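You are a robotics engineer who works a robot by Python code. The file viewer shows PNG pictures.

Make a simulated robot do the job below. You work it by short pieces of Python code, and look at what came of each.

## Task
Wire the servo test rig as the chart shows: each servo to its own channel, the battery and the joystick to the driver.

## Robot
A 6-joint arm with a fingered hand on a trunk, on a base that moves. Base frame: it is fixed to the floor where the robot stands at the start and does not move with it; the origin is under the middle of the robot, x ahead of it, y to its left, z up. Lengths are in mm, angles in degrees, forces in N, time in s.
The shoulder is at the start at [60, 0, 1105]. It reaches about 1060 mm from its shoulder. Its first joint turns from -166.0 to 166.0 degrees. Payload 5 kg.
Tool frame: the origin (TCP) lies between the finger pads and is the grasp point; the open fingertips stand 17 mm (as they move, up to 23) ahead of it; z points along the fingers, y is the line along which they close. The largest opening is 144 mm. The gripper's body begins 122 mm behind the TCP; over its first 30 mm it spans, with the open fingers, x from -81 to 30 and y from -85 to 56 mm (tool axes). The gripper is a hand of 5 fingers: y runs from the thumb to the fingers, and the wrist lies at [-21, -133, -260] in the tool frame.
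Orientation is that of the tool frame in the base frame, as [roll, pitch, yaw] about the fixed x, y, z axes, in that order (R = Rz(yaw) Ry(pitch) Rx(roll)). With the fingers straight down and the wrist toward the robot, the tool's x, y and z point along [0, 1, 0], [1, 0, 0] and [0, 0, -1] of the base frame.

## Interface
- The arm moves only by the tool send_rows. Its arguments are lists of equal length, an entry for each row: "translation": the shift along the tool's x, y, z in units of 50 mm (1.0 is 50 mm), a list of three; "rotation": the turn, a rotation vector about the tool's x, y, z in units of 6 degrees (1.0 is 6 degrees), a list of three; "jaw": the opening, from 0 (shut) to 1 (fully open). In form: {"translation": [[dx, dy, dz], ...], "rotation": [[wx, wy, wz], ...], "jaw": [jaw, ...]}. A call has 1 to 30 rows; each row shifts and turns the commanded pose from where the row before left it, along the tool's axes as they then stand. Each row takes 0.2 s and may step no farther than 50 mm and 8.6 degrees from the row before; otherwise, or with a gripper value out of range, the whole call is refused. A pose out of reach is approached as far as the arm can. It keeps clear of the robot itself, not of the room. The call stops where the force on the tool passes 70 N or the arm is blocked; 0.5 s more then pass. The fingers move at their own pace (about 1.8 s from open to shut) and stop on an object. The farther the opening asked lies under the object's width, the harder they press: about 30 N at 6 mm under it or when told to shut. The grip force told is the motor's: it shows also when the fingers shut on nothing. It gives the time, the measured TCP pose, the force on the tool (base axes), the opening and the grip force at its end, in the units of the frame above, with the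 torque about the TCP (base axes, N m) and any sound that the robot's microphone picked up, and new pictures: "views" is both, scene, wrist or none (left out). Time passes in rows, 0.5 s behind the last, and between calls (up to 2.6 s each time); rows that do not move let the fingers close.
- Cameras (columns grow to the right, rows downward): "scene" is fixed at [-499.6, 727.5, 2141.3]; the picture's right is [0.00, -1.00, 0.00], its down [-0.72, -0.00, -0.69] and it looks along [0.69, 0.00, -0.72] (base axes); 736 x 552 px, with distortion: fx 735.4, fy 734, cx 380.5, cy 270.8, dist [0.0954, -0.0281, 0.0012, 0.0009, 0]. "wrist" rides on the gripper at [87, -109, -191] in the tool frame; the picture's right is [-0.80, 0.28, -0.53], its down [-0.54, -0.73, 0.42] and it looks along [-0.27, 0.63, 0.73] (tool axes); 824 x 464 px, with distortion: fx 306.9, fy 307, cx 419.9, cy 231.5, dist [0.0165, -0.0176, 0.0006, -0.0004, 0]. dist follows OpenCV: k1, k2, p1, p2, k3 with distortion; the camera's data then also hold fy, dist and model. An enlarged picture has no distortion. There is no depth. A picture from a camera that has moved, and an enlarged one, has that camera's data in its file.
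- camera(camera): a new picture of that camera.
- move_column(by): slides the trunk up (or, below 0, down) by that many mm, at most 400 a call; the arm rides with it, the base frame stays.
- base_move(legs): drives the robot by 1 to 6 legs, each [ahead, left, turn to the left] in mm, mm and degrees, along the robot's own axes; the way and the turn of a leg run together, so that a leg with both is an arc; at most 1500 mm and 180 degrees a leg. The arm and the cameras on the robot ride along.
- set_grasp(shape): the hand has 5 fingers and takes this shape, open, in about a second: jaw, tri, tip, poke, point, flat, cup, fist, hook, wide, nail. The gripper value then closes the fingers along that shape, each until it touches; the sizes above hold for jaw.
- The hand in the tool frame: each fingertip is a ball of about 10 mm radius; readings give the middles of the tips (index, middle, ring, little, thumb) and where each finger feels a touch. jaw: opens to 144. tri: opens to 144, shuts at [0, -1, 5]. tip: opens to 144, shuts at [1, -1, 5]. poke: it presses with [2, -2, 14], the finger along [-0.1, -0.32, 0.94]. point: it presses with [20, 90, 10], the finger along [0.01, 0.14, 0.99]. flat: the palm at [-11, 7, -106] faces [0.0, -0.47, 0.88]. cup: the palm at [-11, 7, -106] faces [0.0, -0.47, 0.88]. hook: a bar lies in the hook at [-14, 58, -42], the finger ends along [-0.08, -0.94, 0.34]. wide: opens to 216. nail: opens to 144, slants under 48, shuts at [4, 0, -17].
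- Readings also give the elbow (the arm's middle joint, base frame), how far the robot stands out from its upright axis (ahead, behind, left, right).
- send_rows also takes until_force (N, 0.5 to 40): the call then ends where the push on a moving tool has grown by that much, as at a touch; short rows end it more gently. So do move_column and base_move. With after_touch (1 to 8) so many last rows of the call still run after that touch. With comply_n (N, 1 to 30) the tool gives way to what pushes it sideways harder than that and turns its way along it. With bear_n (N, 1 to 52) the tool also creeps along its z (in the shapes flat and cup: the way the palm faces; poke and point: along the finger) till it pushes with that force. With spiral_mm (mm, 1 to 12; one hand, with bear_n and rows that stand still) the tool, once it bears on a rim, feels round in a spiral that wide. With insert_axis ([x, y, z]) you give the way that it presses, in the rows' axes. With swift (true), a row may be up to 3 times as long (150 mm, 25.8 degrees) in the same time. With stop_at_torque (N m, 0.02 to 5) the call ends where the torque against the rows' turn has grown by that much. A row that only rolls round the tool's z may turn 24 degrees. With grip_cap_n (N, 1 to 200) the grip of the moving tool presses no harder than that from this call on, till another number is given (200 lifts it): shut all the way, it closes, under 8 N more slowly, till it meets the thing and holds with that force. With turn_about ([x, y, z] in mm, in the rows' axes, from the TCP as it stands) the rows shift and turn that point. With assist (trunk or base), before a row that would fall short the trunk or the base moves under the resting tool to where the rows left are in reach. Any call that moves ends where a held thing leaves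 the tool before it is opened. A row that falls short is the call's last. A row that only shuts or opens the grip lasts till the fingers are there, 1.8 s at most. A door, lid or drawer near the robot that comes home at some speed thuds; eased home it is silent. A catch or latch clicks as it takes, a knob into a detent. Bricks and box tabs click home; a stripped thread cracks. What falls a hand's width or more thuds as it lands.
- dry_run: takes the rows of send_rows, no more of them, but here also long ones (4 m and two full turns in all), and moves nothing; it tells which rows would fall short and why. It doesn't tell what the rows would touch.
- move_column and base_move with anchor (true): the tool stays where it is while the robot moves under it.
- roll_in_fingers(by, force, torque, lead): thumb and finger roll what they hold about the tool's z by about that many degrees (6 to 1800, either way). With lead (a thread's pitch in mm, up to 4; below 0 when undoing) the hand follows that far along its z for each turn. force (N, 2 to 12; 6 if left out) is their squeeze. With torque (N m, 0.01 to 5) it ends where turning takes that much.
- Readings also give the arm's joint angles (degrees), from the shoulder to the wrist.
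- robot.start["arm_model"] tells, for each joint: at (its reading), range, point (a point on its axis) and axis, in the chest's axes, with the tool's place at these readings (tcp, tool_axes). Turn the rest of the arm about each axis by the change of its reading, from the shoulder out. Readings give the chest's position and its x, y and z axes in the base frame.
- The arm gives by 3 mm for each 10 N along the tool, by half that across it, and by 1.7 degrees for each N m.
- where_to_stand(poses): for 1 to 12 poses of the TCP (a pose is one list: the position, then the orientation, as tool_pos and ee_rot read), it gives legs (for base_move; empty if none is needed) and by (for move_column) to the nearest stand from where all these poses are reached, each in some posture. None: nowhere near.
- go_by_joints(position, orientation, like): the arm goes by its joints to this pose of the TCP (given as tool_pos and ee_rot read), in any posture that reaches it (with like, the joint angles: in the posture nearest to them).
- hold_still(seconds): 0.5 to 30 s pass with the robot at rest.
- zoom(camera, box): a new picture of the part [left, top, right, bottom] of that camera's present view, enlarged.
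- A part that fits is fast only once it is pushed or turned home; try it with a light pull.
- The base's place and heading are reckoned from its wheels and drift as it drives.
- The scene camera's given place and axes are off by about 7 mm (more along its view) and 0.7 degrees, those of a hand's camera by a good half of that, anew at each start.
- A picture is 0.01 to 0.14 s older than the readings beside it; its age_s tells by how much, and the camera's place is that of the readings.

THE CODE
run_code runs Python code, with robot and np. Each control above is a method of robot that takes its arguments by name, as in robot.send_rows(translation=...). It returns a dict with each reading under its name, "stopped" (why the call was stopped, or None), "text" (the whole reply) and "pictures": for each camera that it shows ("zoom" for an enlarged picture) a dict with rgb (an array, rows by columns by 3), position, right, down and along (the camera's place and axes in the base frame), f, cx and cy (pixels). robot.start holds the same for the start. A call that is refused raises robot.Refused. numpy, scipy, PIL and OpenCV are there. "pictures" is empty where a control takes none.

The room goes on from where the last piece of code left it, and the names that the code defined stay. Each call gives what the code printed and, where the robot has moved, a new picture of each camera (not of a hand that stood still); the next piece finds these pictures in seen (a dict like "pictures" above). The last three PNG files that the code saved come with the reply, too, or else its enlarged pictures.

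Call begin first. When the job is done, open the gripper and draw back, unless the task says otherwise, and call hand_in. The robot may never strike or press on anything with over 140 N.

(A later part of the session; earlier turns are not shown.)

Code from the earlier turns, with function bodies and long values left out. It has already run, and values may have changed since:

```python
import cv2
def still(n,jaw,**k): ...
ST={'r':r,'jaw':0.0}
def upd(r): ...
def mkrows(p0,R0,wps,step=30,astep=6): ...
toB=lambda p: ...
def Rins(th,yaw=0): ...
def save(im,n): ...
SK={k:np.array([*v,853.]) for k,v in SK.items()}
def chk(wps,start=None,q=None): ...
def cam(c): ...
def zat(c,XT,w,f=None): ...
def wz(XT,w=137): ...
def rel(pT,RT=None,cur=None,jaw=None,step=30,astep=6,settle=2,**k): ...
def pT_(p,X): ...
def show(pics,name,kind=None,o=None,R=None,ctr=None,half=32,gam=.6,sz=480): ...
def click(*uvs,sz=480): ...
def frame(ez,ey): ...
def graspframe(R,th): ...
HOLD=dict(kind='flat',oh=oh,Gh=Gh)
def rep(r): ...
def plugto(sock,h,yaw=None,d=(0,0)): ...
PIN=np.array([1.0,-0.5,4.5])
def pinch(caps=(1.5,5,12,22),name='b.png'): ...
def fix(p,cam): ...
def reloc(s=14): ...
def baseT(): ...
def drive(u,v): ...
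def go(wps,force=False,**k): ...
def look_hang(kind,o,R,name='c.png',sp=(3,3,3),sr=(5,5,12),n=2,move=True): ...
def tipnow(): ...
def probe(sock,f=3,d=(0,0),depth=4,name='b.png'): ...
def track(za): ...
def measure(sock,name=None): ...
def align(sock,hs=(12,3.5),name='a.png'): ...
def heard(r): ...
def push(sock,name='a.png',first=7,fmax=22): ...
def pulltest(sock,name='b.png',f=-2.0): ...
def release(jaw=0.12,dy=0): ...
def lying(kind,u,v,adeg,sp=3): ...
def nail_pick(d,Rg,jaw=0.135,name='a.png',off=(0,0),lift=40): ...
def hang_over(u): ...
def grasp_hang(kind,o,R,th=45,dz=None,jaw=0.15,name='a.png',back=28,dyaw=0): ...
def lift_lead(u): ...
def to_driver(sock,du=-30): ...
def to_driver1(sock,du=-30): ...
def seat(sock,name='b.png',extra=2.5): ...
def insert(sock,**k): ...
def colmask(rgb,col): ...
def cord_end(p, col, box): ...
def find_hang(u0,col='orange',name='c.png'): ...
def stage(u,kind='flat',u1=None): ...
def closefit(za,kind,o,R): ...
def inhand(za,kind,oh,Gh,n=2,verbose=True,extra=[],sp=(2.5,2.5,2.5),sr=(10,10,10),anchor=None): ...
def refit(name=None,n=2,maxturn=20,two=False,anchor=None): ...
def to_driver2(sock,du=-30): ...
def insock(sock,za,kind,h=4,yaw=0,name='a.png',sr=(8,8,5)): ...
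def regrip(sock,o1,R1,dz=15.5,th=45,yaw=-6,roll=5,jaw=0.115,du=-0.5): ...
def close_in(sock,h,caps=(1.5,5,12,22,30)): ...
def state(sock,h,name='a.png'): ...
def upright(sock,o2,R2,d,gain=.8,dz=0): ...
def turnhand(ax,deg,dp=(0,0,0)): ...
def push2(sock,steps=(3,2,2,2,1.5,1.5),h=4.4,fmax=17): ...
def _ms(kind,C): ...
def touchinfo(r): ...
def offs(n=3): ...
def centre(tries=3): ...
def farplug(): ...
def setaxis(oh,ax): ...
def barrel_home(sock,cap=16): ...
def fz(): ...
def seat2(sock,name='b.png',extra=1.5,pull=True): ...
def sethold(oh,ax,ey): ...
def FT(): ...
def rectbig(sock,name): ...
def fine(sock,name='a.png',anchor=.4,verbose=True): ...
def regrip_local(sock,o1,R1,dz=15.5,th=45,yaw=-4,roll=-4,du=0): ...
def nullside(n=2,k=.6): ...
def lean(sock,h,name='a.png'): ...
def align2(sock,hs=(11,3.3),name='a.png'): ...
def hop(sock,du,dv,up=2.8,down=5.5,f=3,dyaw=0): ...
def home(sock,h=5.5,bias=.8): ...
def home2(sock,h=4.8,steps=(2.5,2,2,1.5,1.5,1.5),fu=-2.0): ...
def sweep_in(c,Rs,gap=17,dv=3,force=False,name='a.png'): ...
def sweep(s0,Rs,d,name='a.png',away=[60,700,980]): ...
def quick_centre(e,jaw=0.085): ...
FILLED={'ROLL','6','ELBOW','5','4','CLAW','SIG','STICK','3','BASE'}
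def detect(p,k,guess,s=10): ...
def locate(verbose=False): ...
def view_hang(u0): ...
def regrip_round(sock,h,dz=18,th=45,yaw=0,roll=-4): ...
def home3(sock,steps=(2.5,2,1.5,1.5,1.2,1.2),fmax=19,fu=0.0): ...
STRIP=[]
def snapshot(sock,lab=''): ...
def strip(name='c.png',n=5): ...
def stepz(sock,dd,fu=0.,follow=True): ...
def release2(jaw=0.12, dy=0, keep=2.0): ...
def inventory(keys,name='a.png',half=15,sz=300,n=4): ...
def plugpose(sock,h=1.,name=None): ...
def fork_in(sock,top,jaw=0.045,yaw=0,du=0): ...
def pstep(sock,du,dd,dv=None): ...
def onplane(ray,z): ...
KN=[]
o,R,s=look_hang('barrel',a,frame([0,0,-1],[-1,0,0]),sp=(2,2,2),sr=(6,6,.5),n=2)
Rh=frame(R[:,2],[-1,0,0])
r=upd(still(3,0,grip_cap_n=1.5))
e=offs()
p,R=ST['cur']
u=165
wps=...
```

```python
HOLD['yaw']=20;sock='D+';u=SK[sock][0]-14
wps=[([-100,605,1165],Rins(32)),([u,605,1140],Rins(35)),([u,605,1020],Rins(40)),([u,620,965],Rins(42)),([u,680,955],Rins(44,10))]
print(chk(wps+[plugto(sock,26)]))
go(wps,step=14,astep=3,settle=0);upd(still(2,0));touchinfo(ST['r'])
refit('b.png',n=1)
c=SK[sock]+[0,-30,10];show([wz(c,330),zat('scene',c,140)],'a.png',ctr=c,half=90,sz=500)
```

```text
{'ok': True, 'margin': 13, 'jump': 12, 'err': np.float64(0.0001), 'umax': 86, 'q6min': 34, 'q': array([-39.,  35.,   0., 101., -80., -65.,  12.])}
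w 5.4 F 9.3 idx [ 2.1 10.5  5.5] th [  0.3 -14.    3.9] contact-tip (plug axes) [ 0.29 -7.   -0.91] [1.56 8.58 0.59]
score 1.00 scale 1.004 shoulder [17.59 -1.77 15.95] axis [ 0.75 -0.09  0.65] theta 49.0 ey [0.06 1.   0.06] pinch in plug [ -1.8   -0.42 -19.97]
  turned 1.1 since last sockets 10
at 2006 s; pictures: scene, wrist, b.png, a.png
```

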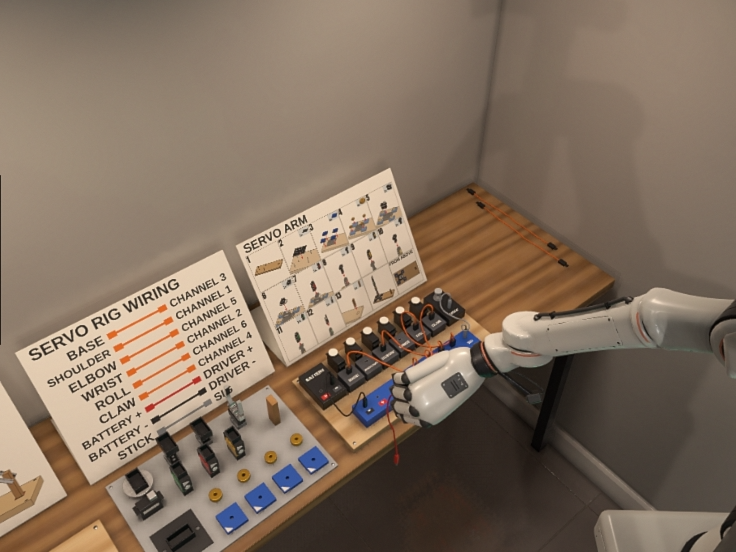

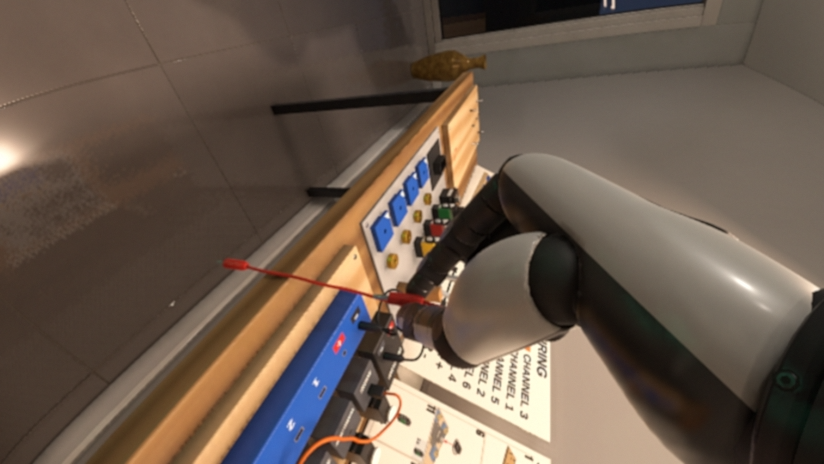

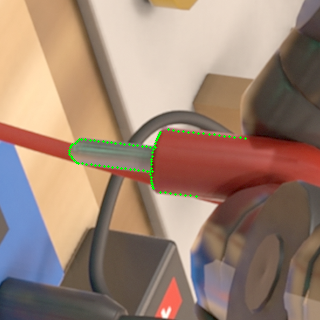

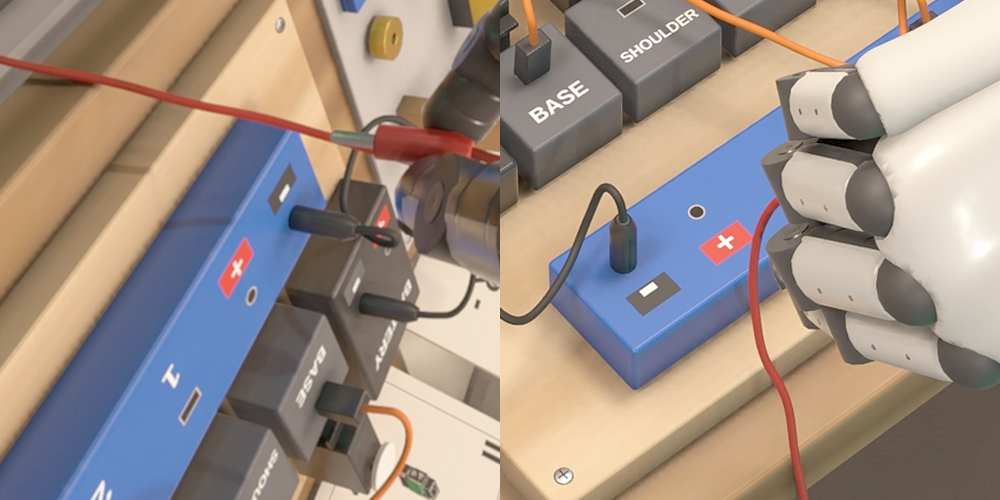

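```python
pt,Rt=plugto(sock,26)
go([(pt+[0,-25,8],Rt),(pt,Rt)],step=8,astep=3,settle=0,until_force=4);upd(still(2,0));touchinfo(ST['r'])
measure(sock,'b.png')
align(sock,hs=(12,3.5));touchinfo(ST['r']);print(FT())
show([wz(SK[sock],330),zat('scene',SK[sock],140)],'c.png',ctr=SK[sock]+[0,0,10],half=60,sz=500)
```

```text
w 4.3 F 8.4 idx [ 2.1 10.8  5.9] th [  0.3 -14.9   3.7] contact-tip (plug axes) [ 1.64 -6.98  0.5 ] [ 2.11  9.39 -0.52]
  track score 0.98 shift [ 0.09 -0.32  0.17] turn 1.0
  n 12 tip-socket [ 0.02 -0.35 26.24] axis [ 0.01  0.01 -1.  ] twist 20.4
  track score 1.00 shift [ 0.05 -0.01 -0.01] turn 0.1
  n 13 tip-socket [-0.06 -0.06 12.84] axis [-0.  0. -1.] twist 20.4
  track score 0.99 shift [-0.04  0.08 -0.07] turn 0.2
  n 11 tip-socket [-0.52 -0.47  2.66] axis [-0.  0. -1.] twist 20.0
w 4.3 F 9.0 idx [ 2.1 10.8  5.9] th [  0.3 -14.9   3.7] contact-tip (plug axes) [ 1.24 -6.46  0.68] [ 1.52  9.65 -0.13]
[-0.2   0.07  0.19]
at 2015 s; pictures: scene, wrist, b.png, a.png, c.png
```

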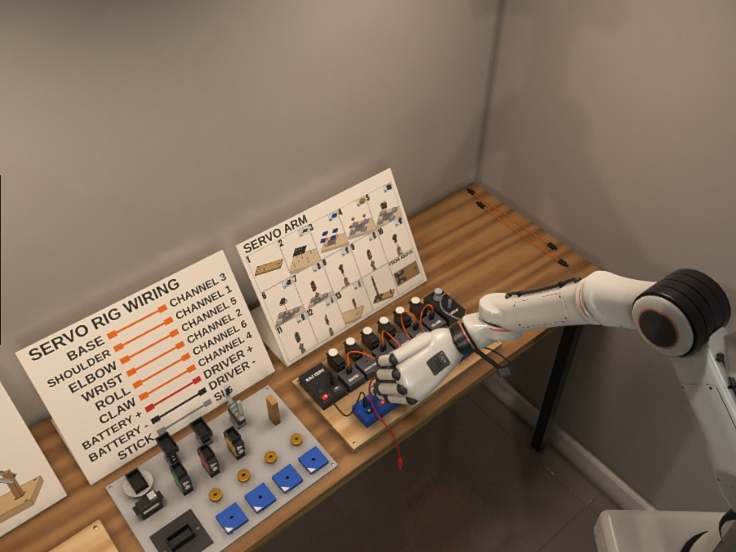

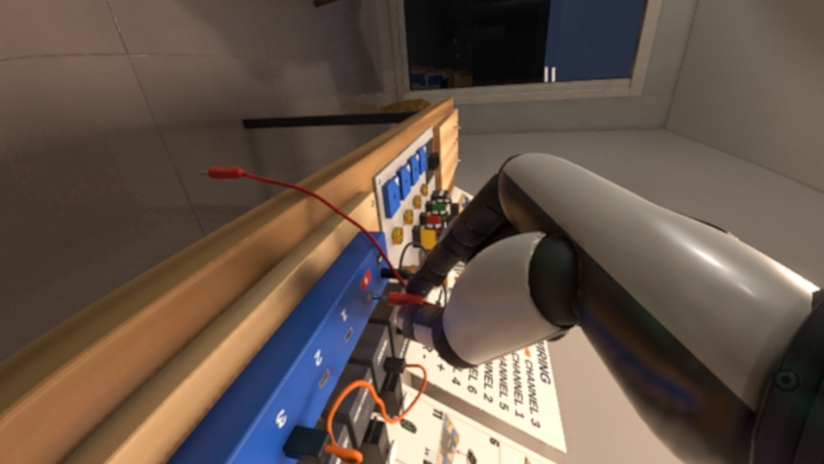

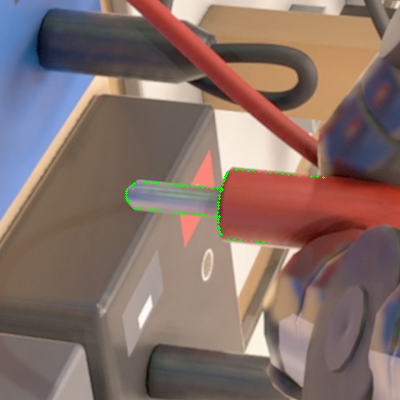

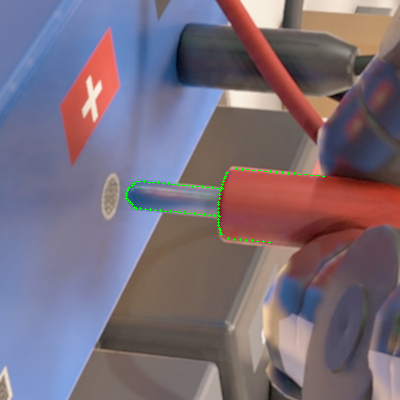

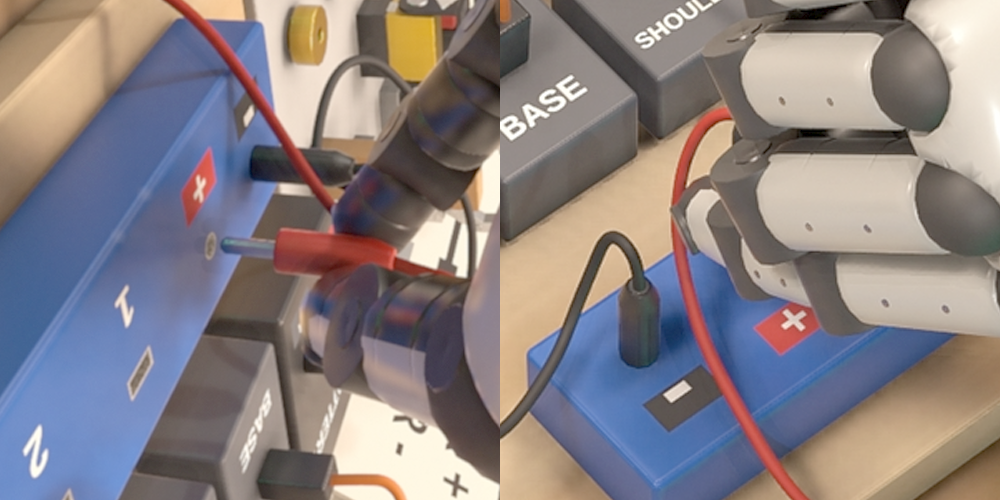

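```python
probe('D+',f=3,depth=6);touchinfo(ST['r'])
```

```text
{'contact_force': [-0.1, 0.5, 2.4], 'touch': [[3.5, 4.5, 4.7], None, None, None, [2.5, -5.4, 3.1]], 'width': 4.3, 'gripper_force': 8.5} [] None
tip by hand pose [ 0.16 -0.39 -4.85] 10
w 4.3 F 8.5 idx [ 2.1 10.8  5.9] th [  0.3 -14.9   3.7] contact-tip (plug axes) [ 1.86 -6.23  0.91] [1.85 9.59 0.25]
at 2018 s; pictures: scene, wrist, b.png
```

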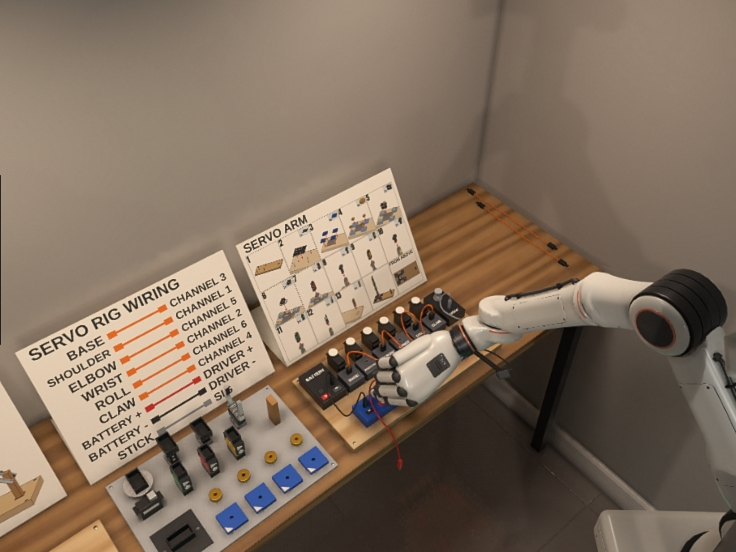

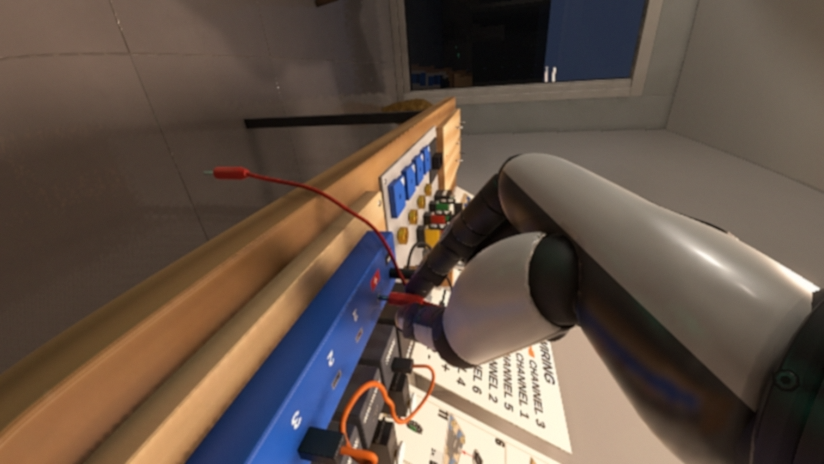

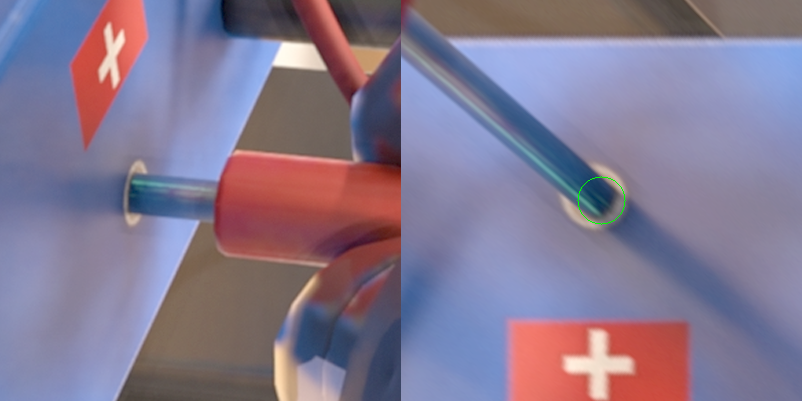

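```python
p,R=ST['cur'];r=rel(p+[0,0,-5],R,step=.8,settle=3,until_force=4);print(FT())
if not ST.get('cur'): locate()
for cap in (14,22): r=upd(still(3,0,grip_cap_n=cap))
touchinfo(r);nullside()
snapshot('D+','start')
for dd in (2.5,2,2,1.5,1.5,1.5,1.2,1.2):
    hd=stepz('D+',dd)
    if hd or FT()[2]>15 or ST['r']['fingertips'][4][0]<-5: break
if hd: stepz('D+',1.5)
strip()
```

```text
[-0.67  0.67  3.95]
w 3.1 F 22.3 idx [ 6.1 10.4  6.4] th [  0.9 -11.6   2.6] contact-tip (plug axes) [ 0.52 -5.38 -0.54] [1.49 6.16 1.09]
null [-2.06  0.69  4.31]
null [-1.95 -0.5   5.83]
2.5 [0.17 0.29 9.46] idx [5.4, 11.0, 5.4] th [-0.4, -13.6, 4.3] []
2 [ 0.24 -0.05 11.83] idx [5.4, 11.0, 5.4] th [-1.4, -11.6, 2.7] []
2 [-0.41 -0.91 13.34] idx [5.4, 11.0, 5.4] th [-2.0, -11.8, 3.8] []
1.5 [ 0.62 -1.08 14.86] idx [5.4, 11.0, 5.4] th [-2.7, -11.9, 2.9] []
1.5 [ 0.98 -0.66 15.48] idx [5.7, 10.0, 6.6] th [-3.8, -11.9, 2.5] []
at 2031 s; pictures: scene, wrist, c.png
```

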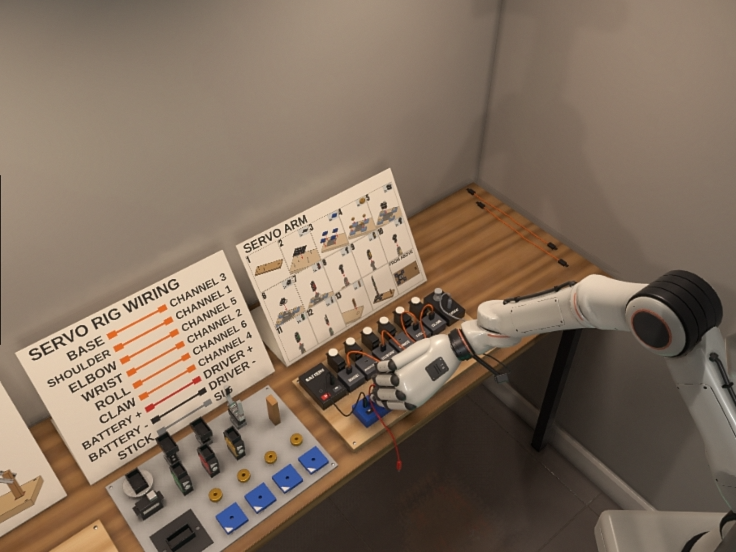

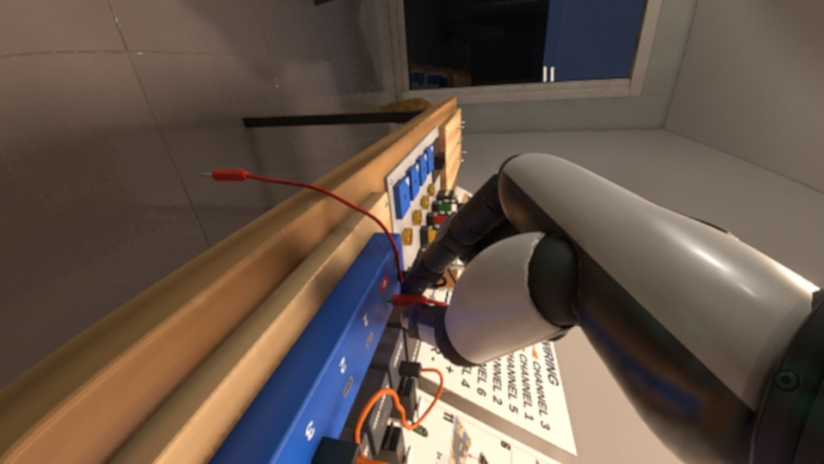

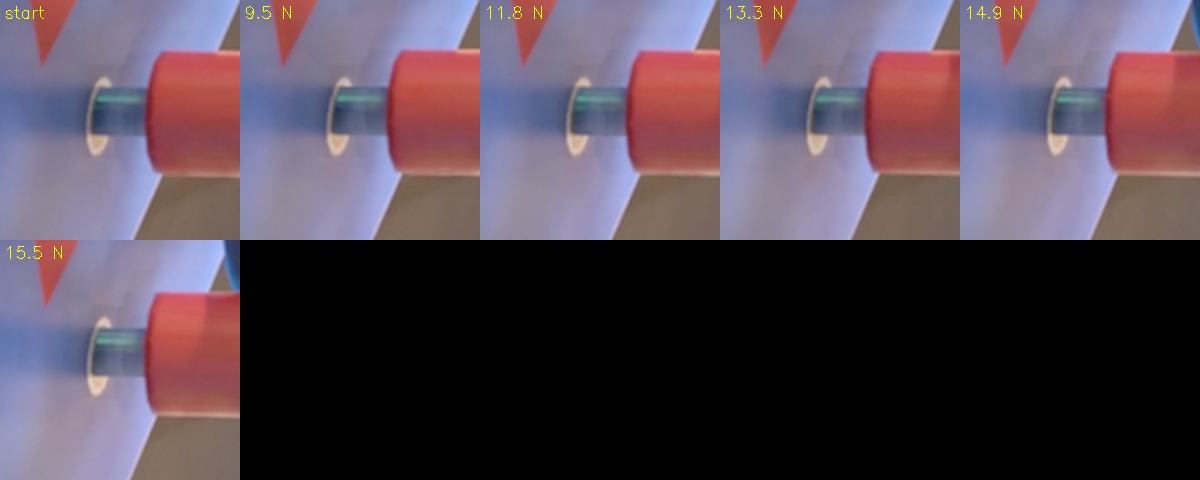

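```python
def unload(keep=1.5):
    for i in range(8):
        f=FT()[2]
        if f<keep+1.0: break
        p,R=ST['cur'];F=FT();rel(p+[float(np.clip(F[0]*.3,-.7,.7)),float(np.clip(F[1]*.3,-.7,.7)),float(np.clip((f-keep)*.4,.4,2.5))],R,step=.9,settle=3)
    print('unloaded',FT())
unload()
p,R=ST['cur'];r=rel(p,R,jaw=0.105,settle=5);rep(r)
p,R=locate();c=ST['cur'];za=wz(SK['D+']+[0,0,10],137);o1,R1=insock('D+',za,'barrel',h=5,yaw=20,name='a.png');ST['cur']=c
print('PIN',p+R@PIN-SK['D+'])
show([wz(SK[sock],330),zat('scene',SK[sock],140)],'c.png',ctr=SK[sock]+[0,0,15],half=50,sz=500)
```

```text
unloaded [-0.2   1.08  2.07]
{'contact_force': [-0.9, -0.3, 0.7], 'touch': None, 'width': 15.7, 'gripper_force': 0.1} [] None
in socket: shoulder [-0.3  -0.42  4.97] axis [ 0.04  0.03 -1.  ] score 1.00
PIN [-2.42  2.1  22.73]
at 2039 s; pictures: scene, wrist, a.png, c.png
```

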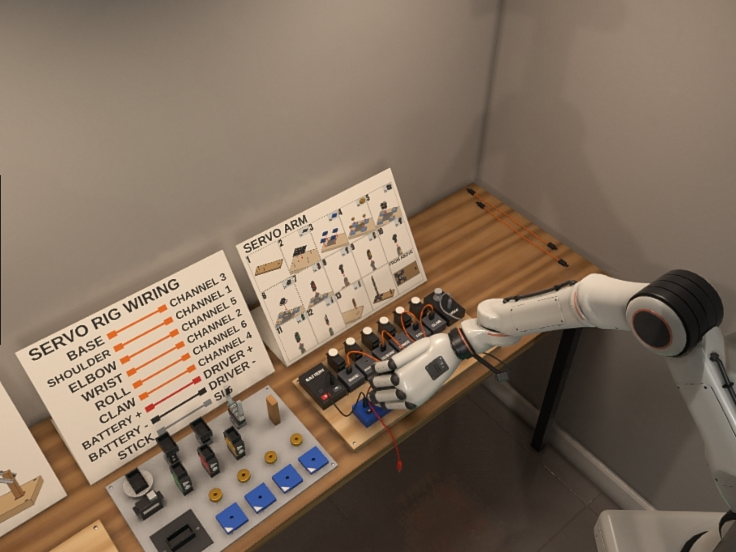

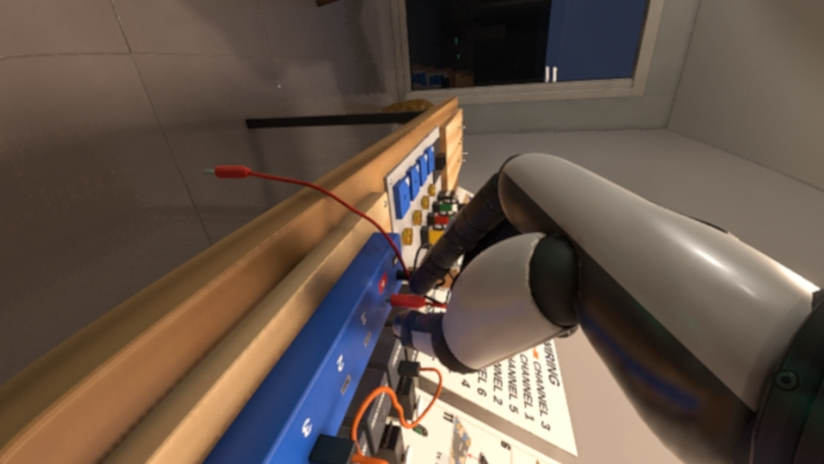

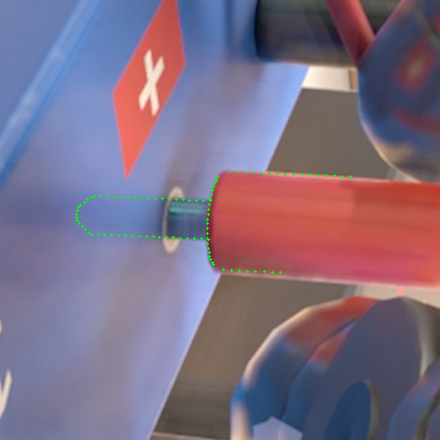

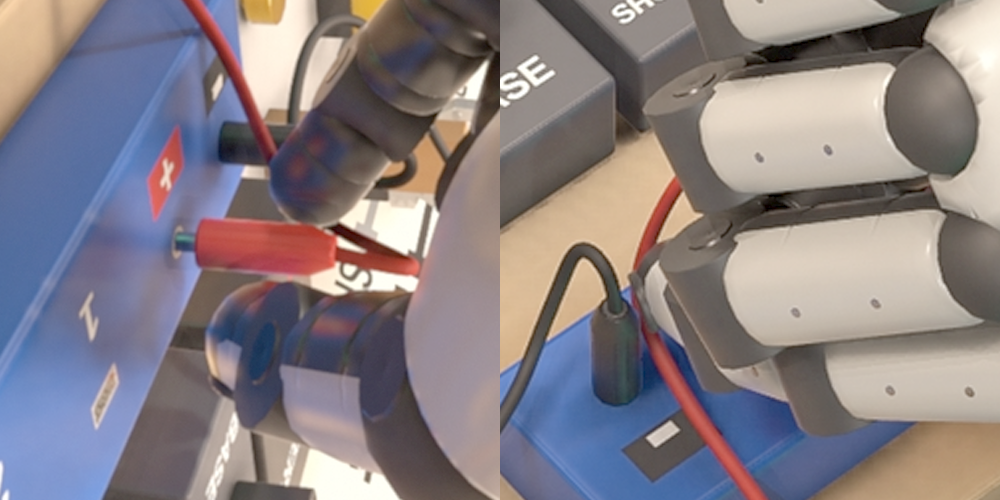

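```python
e=regrip_round('D+',5,dz=19,th=45,yaw=20,roll=-4)
if abs(e)>2.3: raise RuntimeError('off centre')
for cap in (5,12,20): r=upd(still(3,0,grip_cap_n=cap))
touchinfo(r);nullside()
snapshot('D+','start')
for dd in (2.5,2,2,1.5,1.5,1.5,1.2,1.2):
    hd=stepz('D+',dd,fu=-1)
    if hd or FT()[2]>12 or ST['r']['fingertips'][4][0]<-5: break
if hd: stepz('D+',1.5)
strip()
```

```text
left over [ 0.07 -0.25  0.14] None None
offset -0.35656598633744796 [-0.3  -0.53  1.61]
w 0.0 F 20.2 idx [ 1.3 12.8  6.9] th [ -0.3 -13.    4.9] contact-tip (plug axes) [-0.19 -7.53 -0.18] [ 0.41  9.11 -0.14]
null [ 1.58 -0.21 -1.71]
null [ 0.62 -1.8  -0.41]
2.5 [-0.88 -0.27  4.35] idx [0.7, 12.4, 7.1] th [-0.3, -13.0, 4.9] []
2 [-0.3  -0.75  6.65] idx [2.3, 11.9, 6.1] th [-0.3, -13.0, 4.9] []
2 [-1.09 -0.58  8.7 ] idx [0.5, 11.7, 6.7] th [-2.1, -11.6, 4.5] []
1.5 [-0.65  0.    7.1 ] idx [0.5, 11.7, 6.7] th [-2.1, -11.6, 4.5] []
1.5 [-0.78  0.12  8.85] idx [0.5, 11.7, 6.7] th [-2.1, -11.6, 4.5] ['heard: snap']
1.5 [ 0.13 -0.31  8.69] idx [0.5, 11.7, 6.7] th [-2.1, -11.6, 4.5] []
at 2056 s; pictures: scene, wrist, c.png
```

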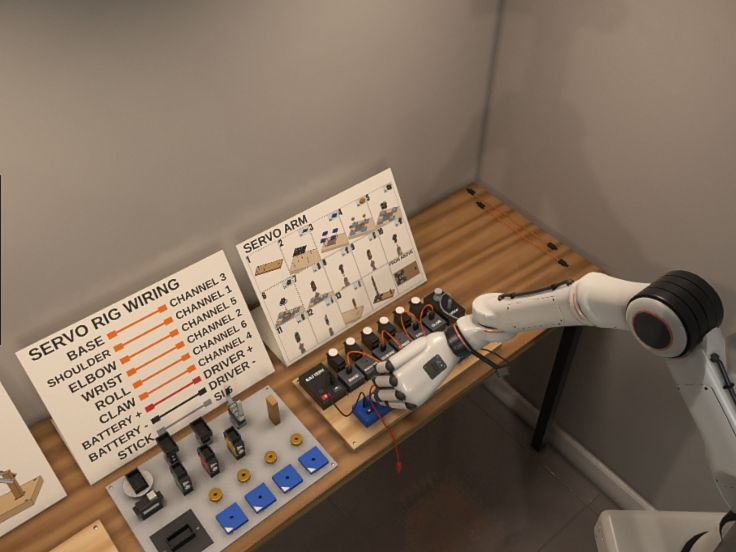

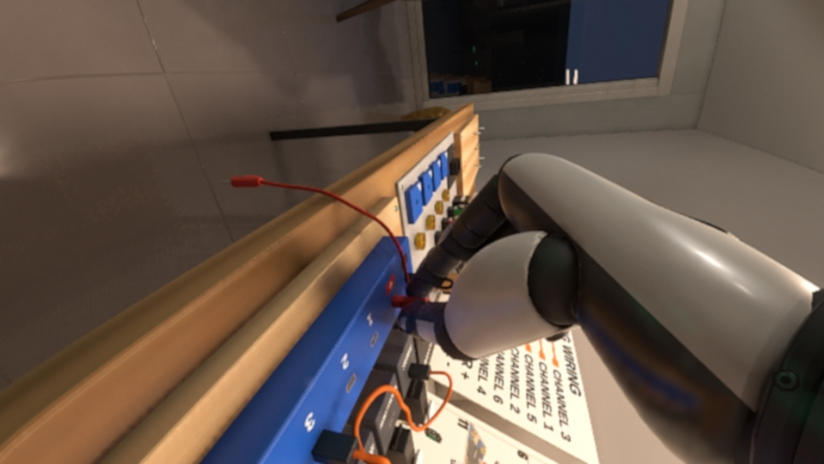

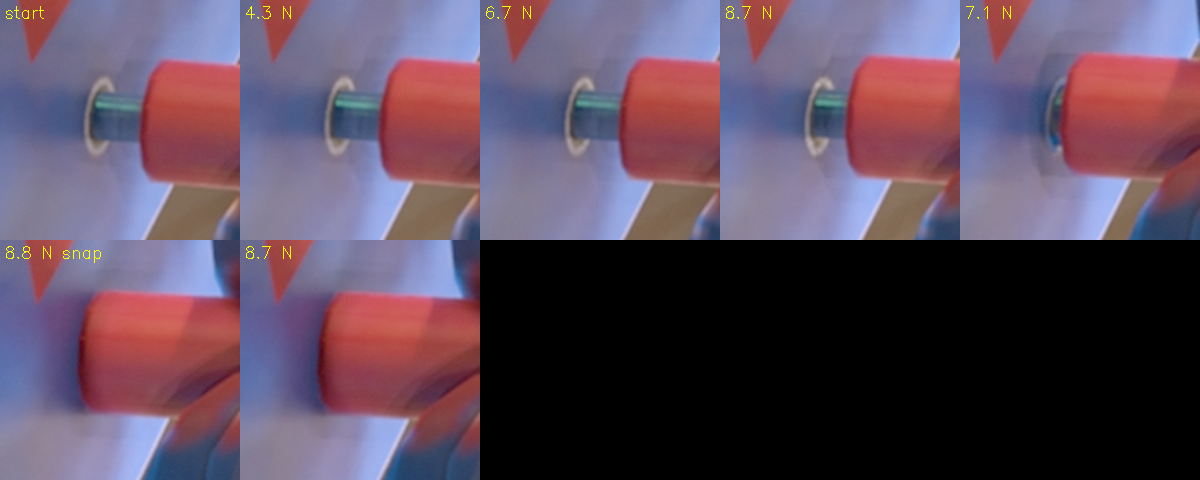

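```python
stepz('D+',1.2);STRIP.clear()
release2(jaw=0.105);FILLED.add('D+')
inventory(['D+','D-'],name='b.png',n=2,half=20)
view_hang(-335)
```

```text
1.2 [ 0.06 -0.43 10.89] idx [0.5, 11.7, 6.7] th [-2.1, -11.6, 4.5] []
before opening [-0.67  0.07  2.37]
{'contact_force': [0.0, -0.5, 0.0], 'touch': None, 'width': 16.6, 'gripper_force': 0.1} [] None
at 2074 s; pictures: scene, wrist, c.png, b.png, a.png
```

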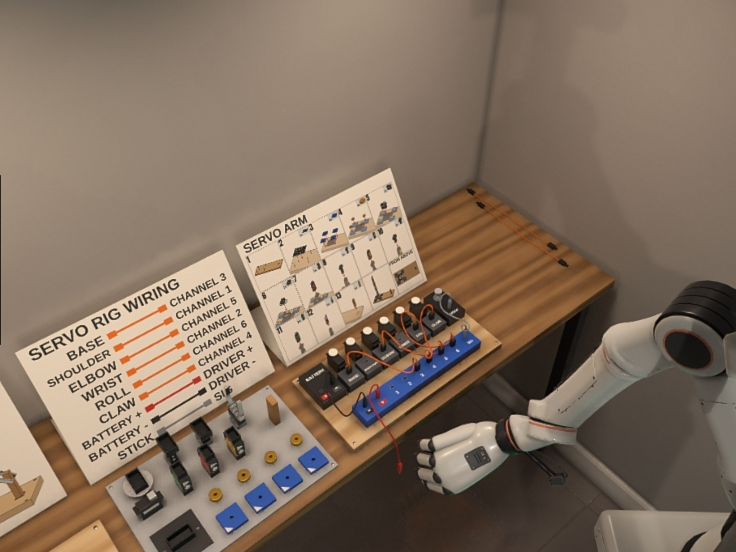

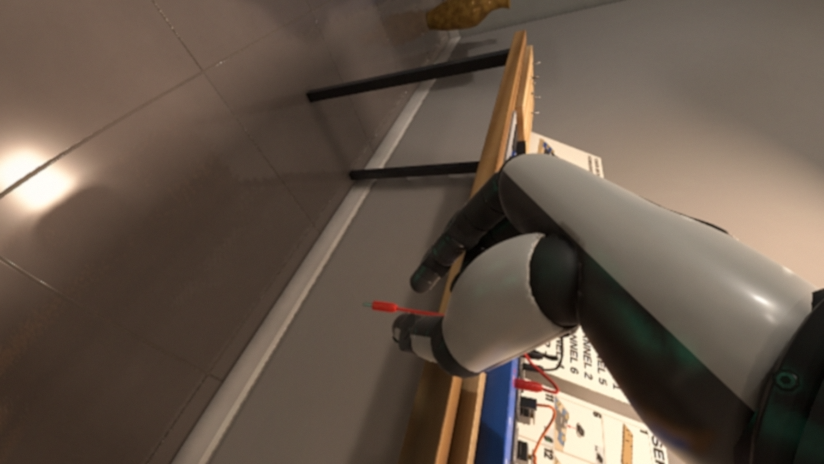

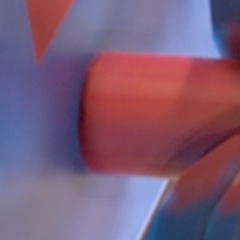

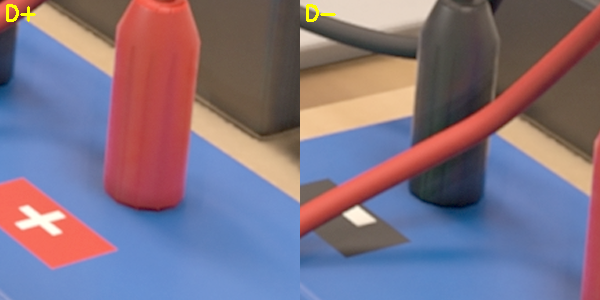

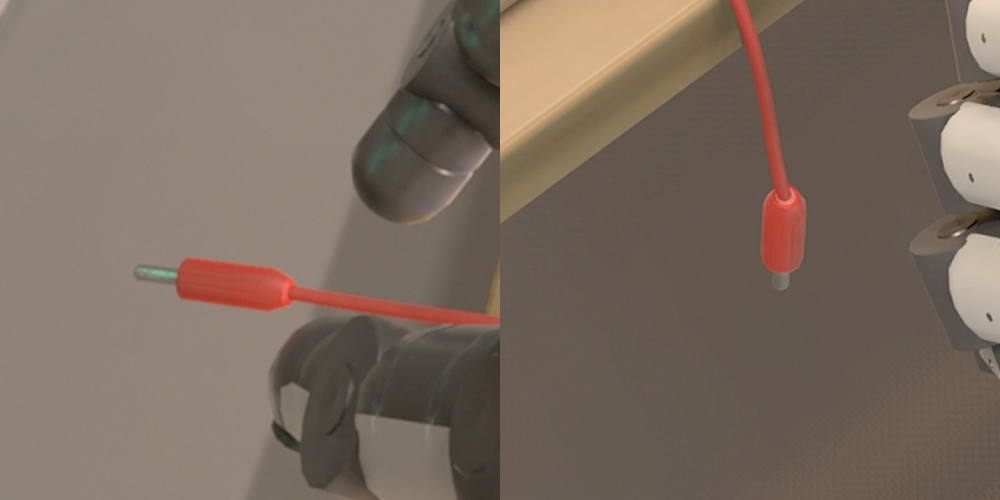

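```python
a,e=click((184,277),(782,258),sz=500);print(a,e)
o,R,s=look_hang('barrel',a,frame([0,-.1,-1],[-1,0,0]),sp=(2,2,2),sr=(7,7,.5),n=2)
Rh=frame(R[:,2],[-1,0,0]);print(Rh[:,2])
for th in (45,48,52):
    Rg,G=graspframe(Rh,th);pg=o-16*Rh[:,2]-Rg@PIN;print('hand angle',np.degrees(np.arccos(-Rg[2,2])),[np.round((pg+Rg@(q+[0,0,4]))[1:]).tolist() for q in KN])
```

```text
[-325.49  667.11  721.71] [0.09, 0.09]
hang [-326.67  666.02  723.95] score 0.96 each [1.0, 0.94] axis [-0.    0.02 -1.  ] yaw 2.2
[-0.    0.02 -1.  ]
hand angle 46.021718328275384 [[665.0, 775.0], [682.0, 794.0], [687.0, 818.0]]
hand angle 49.02170150971166 [[663.0, 775.0], [679.0, 795.0], [683.0, 819.0]]
hand angle 53.02168131704219 [[661.0, 775.0], [675.0, 796.0], [678.0, 820.0]]
at 2078 s; pictures: scene, wrist, c.png
```

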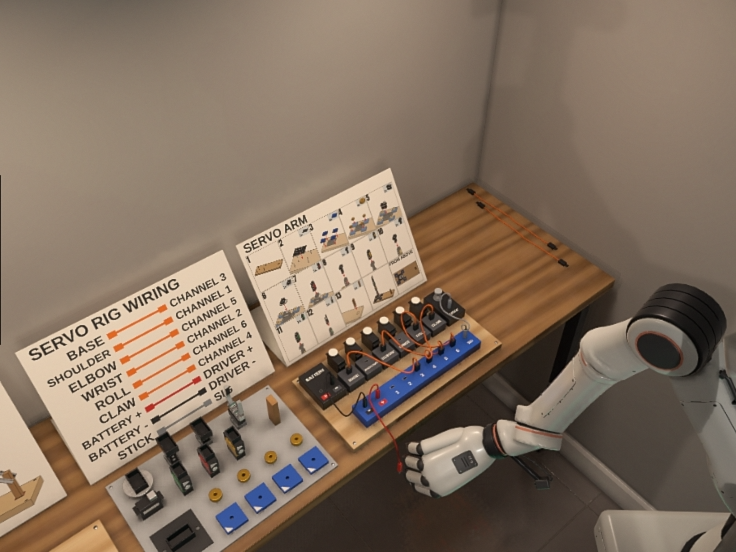

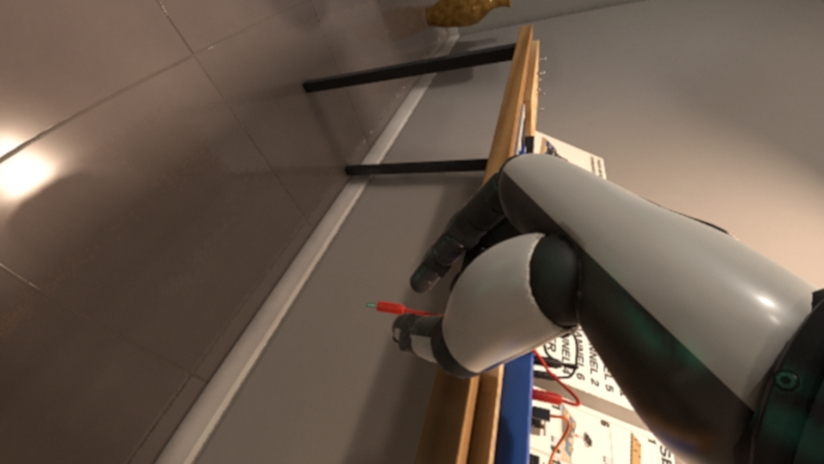

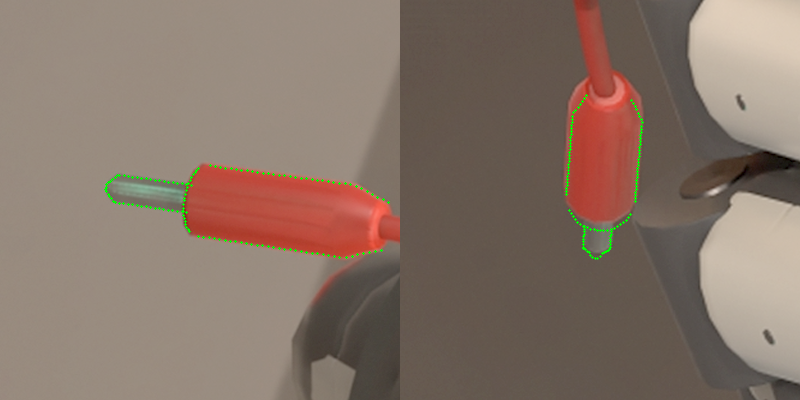

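```python
for yw in (-30,-38):
    Rb=Rins(48,yw);pb=SK['B+']+[0,0,17]-Rb@PIN
    wps=[([-326,645,745],Rins(48)),([-326,640,860],Rins(46)),([-330,660,950],Rins(45)),([-345,740,1020],Rins(45,yw/2)),(pb+[0,-25,100],Rb),(pb+[0,0,40],Rb),(pb,Rb)]
    print(yw,chk(wps))
    T,W=mkrows(*ST['cur'],wps,150,25);print(robot.dry_run(translation=T,rotation=W,jaw=[0.15]*len(T))['text'][:300])
print(baseT())
```

```text
-30 {'ok': False, 'margin': 14, 'jump': 45, 'err': np.float64(0.0001), 'umax': -139, 'q6min': 6, 'q': array([-65.,  43.,   0.,  92.,  38., -17., -85.])}
every row is in reach
fingertips at the last pose, as now bent (base frame): [[415.0, 854.0, 882.0], [374.0, 822.0, 940.0], [381.0, 818.0, 965.0], [386.0, 817.0, 984.0], [421.0, 812.0, 884.0]]
-38 {'ok': False, 'margin': 14, 'jump': 59, 'err': np.float64(0.0001), 'umax': -139, 'q6min': 5, 'q': array([ -68.,   45.,    0.,   89.,   67.,  -23., -104.])}
every row is in reach
fingertips at the last pose, as now bent (base frame): [[418.0, 854.0, 882.0], [373.0, 828.0, 940.0], [379.0, 823.0, 965.0], [384.0, 821.0, 984.0], [418.0, 812.0, 884.0]]
[-155.92   51.07]
at 2078 s; pictures: scene, wrist
```

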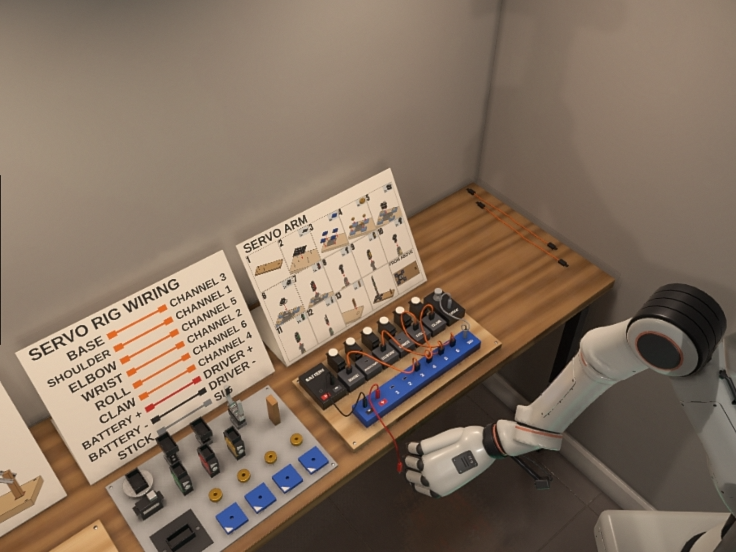

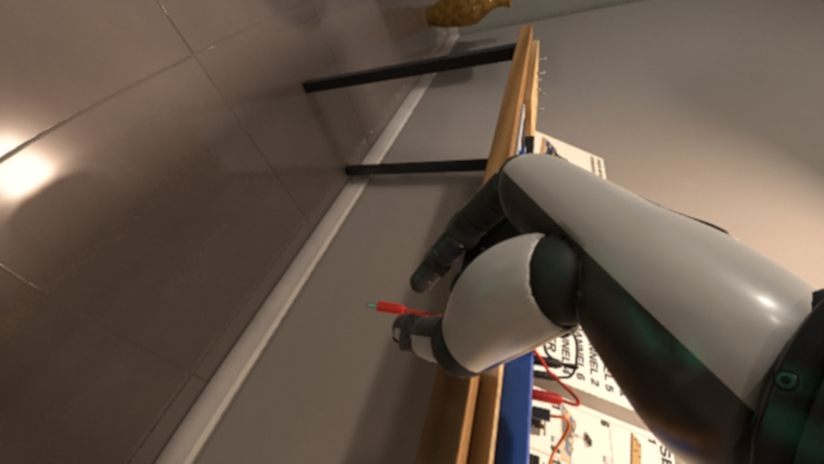

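```python
yw=-35
Rb=Rins(48,yw);pb=SK['B+']+[0,0,17]-Rb@PIN
wps=[([-320,610,790],Rins(42)),([-326,663,742],Rins(49)),([-326,645,745],Rins(48)),([-326,640,860],Rins(46)),([-330,660,950],Rins(45)),([-345,740,1020],Rins(45,yw/2)),(pb+[0,-25,100],Rb),(pb+[0,0,40],Rb),(pb,Rb)]
for bu,bv in ((-300,50),(-380,50),(-450,50),(-380,0),(-450,100),(-520,50)):
    dlt=np.r_[baseT()-[bu,bv],0]
    print((bu,bv),chk([(np.array(p)+dlt,R_) for p,R_ in wps]))
print(ST['r']['text'][-900:])
```

```text
(-300, 50) {'ok': False, 'margin': 14, 'jump': 35, 'err': np.float64(0.0001), 'umax': -43, 'q6min': 9, 'q': array([-53.,  38.,   0., 101.,  13., -20., -63.])}
(-380, 50) {'ok': True, 'margin': 14, 'jump': 24, 'err': np.float64(0.0001), 'umax': 37, 'q6min': 12, 'q': array([-44.,  36.,   0., 104.,  -9., -22., -45.])}
(-450, 50) {'ok': True, 'margin': 15, 'jump': 14, 'err': np.float64(0.0001), 'umax': 107, 'q6min': 16, 'q': array([-37.,  36.,   0., 104., -27., -24., -32.])}
(-380, 0) {'ok': True, 'margin': 16, 'jump': 22, 'err': np.float64(0.0001), 'umax': 37, 'q6min': 8, 'q': array([-44.,  42.,   0.,  93., -17., -16., -40.])}
(-450, 100) {'ok': True, 'margin': 11, 'jump': 15, 'err': np.float64(0.0001), 'umax': 107, 'q6min': 19, 'q': array([-37.,  31.,   0., 114., -21., -29., -36.])}
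(-520, 50) {'ok': True, 'margin': 15, 'jump': 9, 'err': np.float64(0.0001), 'umax': 177, 'q6min': 22, 'q': array([-29.,  37.,   0., 103., -42., -27., -20.])}
time_s: 2077.2
tool_pos: [286.2, 631.4, 781.0]
ee_rot: [-179.9, 41.9, -141.1]
contact_force: [-0.4, -0.1, 0.4]
mean force: [-0.11, 0.13, 0.45]
moment: [-0.02, 0.0, -0.01]
width: 19.6
gripper_force: 0.0
shape: tip
fingertips: [[0.7, 20.1, 6.2], [-11.6, -4.9, -67.5], [-34.5, -10.7, -78.7], [-52.3, -11.8, -88.7], [-0.1, -22.4, 4.2]]
joint angles: [-49.2, 34.3, 0.0, 131.2, -34.7, -49.9, -29.8]
elbow: [152.5, 319.2, 1373.7]
trunk travel left (down, up): [-516.0, 74.0]
robot x, y, heading: [-60.7, 150.8, -0.9]
stands out: [375.0, 319.0, 533.0, 319.0]
chest position: [-61.3, 150.5, 1107.1]
chest axes: [[0.9999, -0.014, -0.0004], [0.014, 0.9999, -0.0016], [0.0005, 0.0016, 1.0]]
at 2078 s; pictures: none, as the robot has not moved
```

```python
go([([-310,600,820],Rins(40)),([-300,600,950],Rins(30)),([-300,600,1020],Rins(8,25))],step=20,astep=4)
f=cam('wrist');im=f['rgb'].copy();f=fix(f,'wrist')
for bu in (-500,):
    ang=np.radians(np.arange(0,360,5));P=np.c_[bu+380*np.cos(ang),50+380*np.sin(ang),0*ang]
    for q,X in zip(pT_(f,P),P):
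        if (toB(X)-f['position'])@f['along']>0 and np.all(np.abs(q)<2000): cv2.circle(im,(int(q[0]),int(q[1])),2,(0,255,0),-1)
save(im,'a.png')
```

```text
at 2084 s; pictures: scene, wrist, a.png
```

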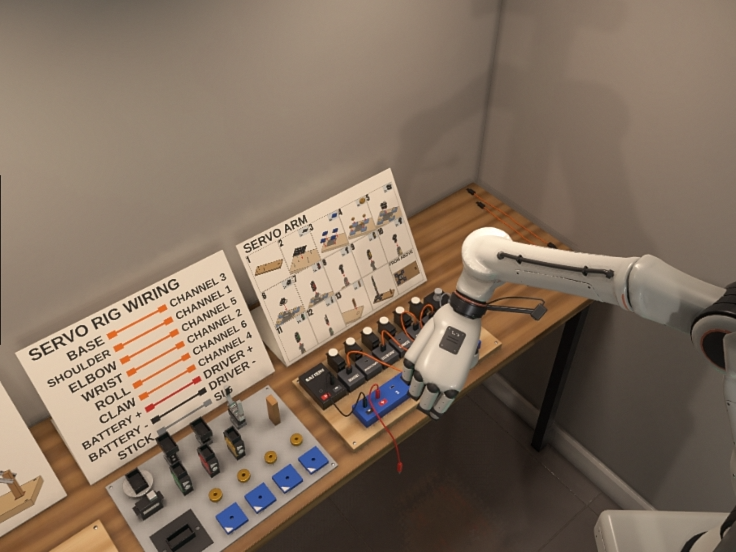

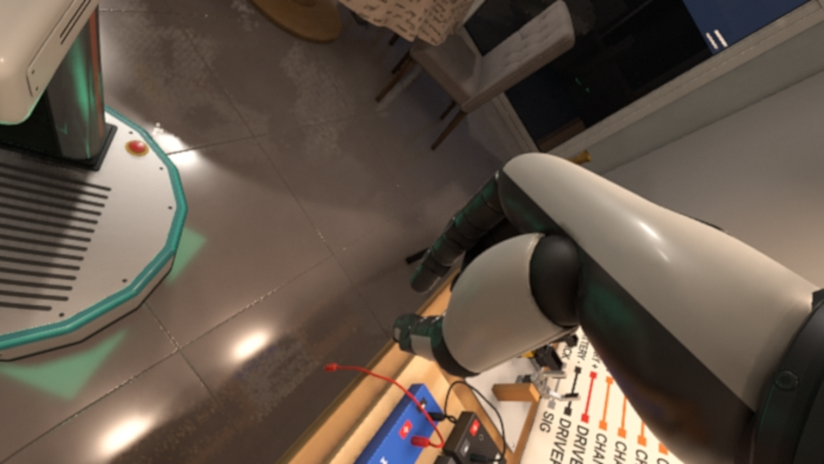

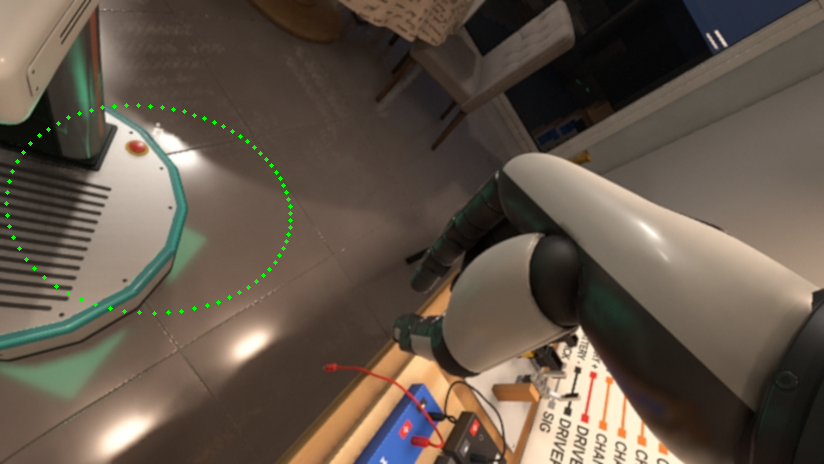

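```python
go([([60,650,1020],Rins(20))],step=25,astep=4)
drive(-500,50);reloc()
view_hang(-335)
```

```text
base [-503.7    54.48] None
10 offset [-1.79  1.08] sd [0.35 0.26]
reloc [ 1.84 -1.03  0.16] inliers 9 of 10
at 2098 s; pictures: scene, wrist, a.png
```

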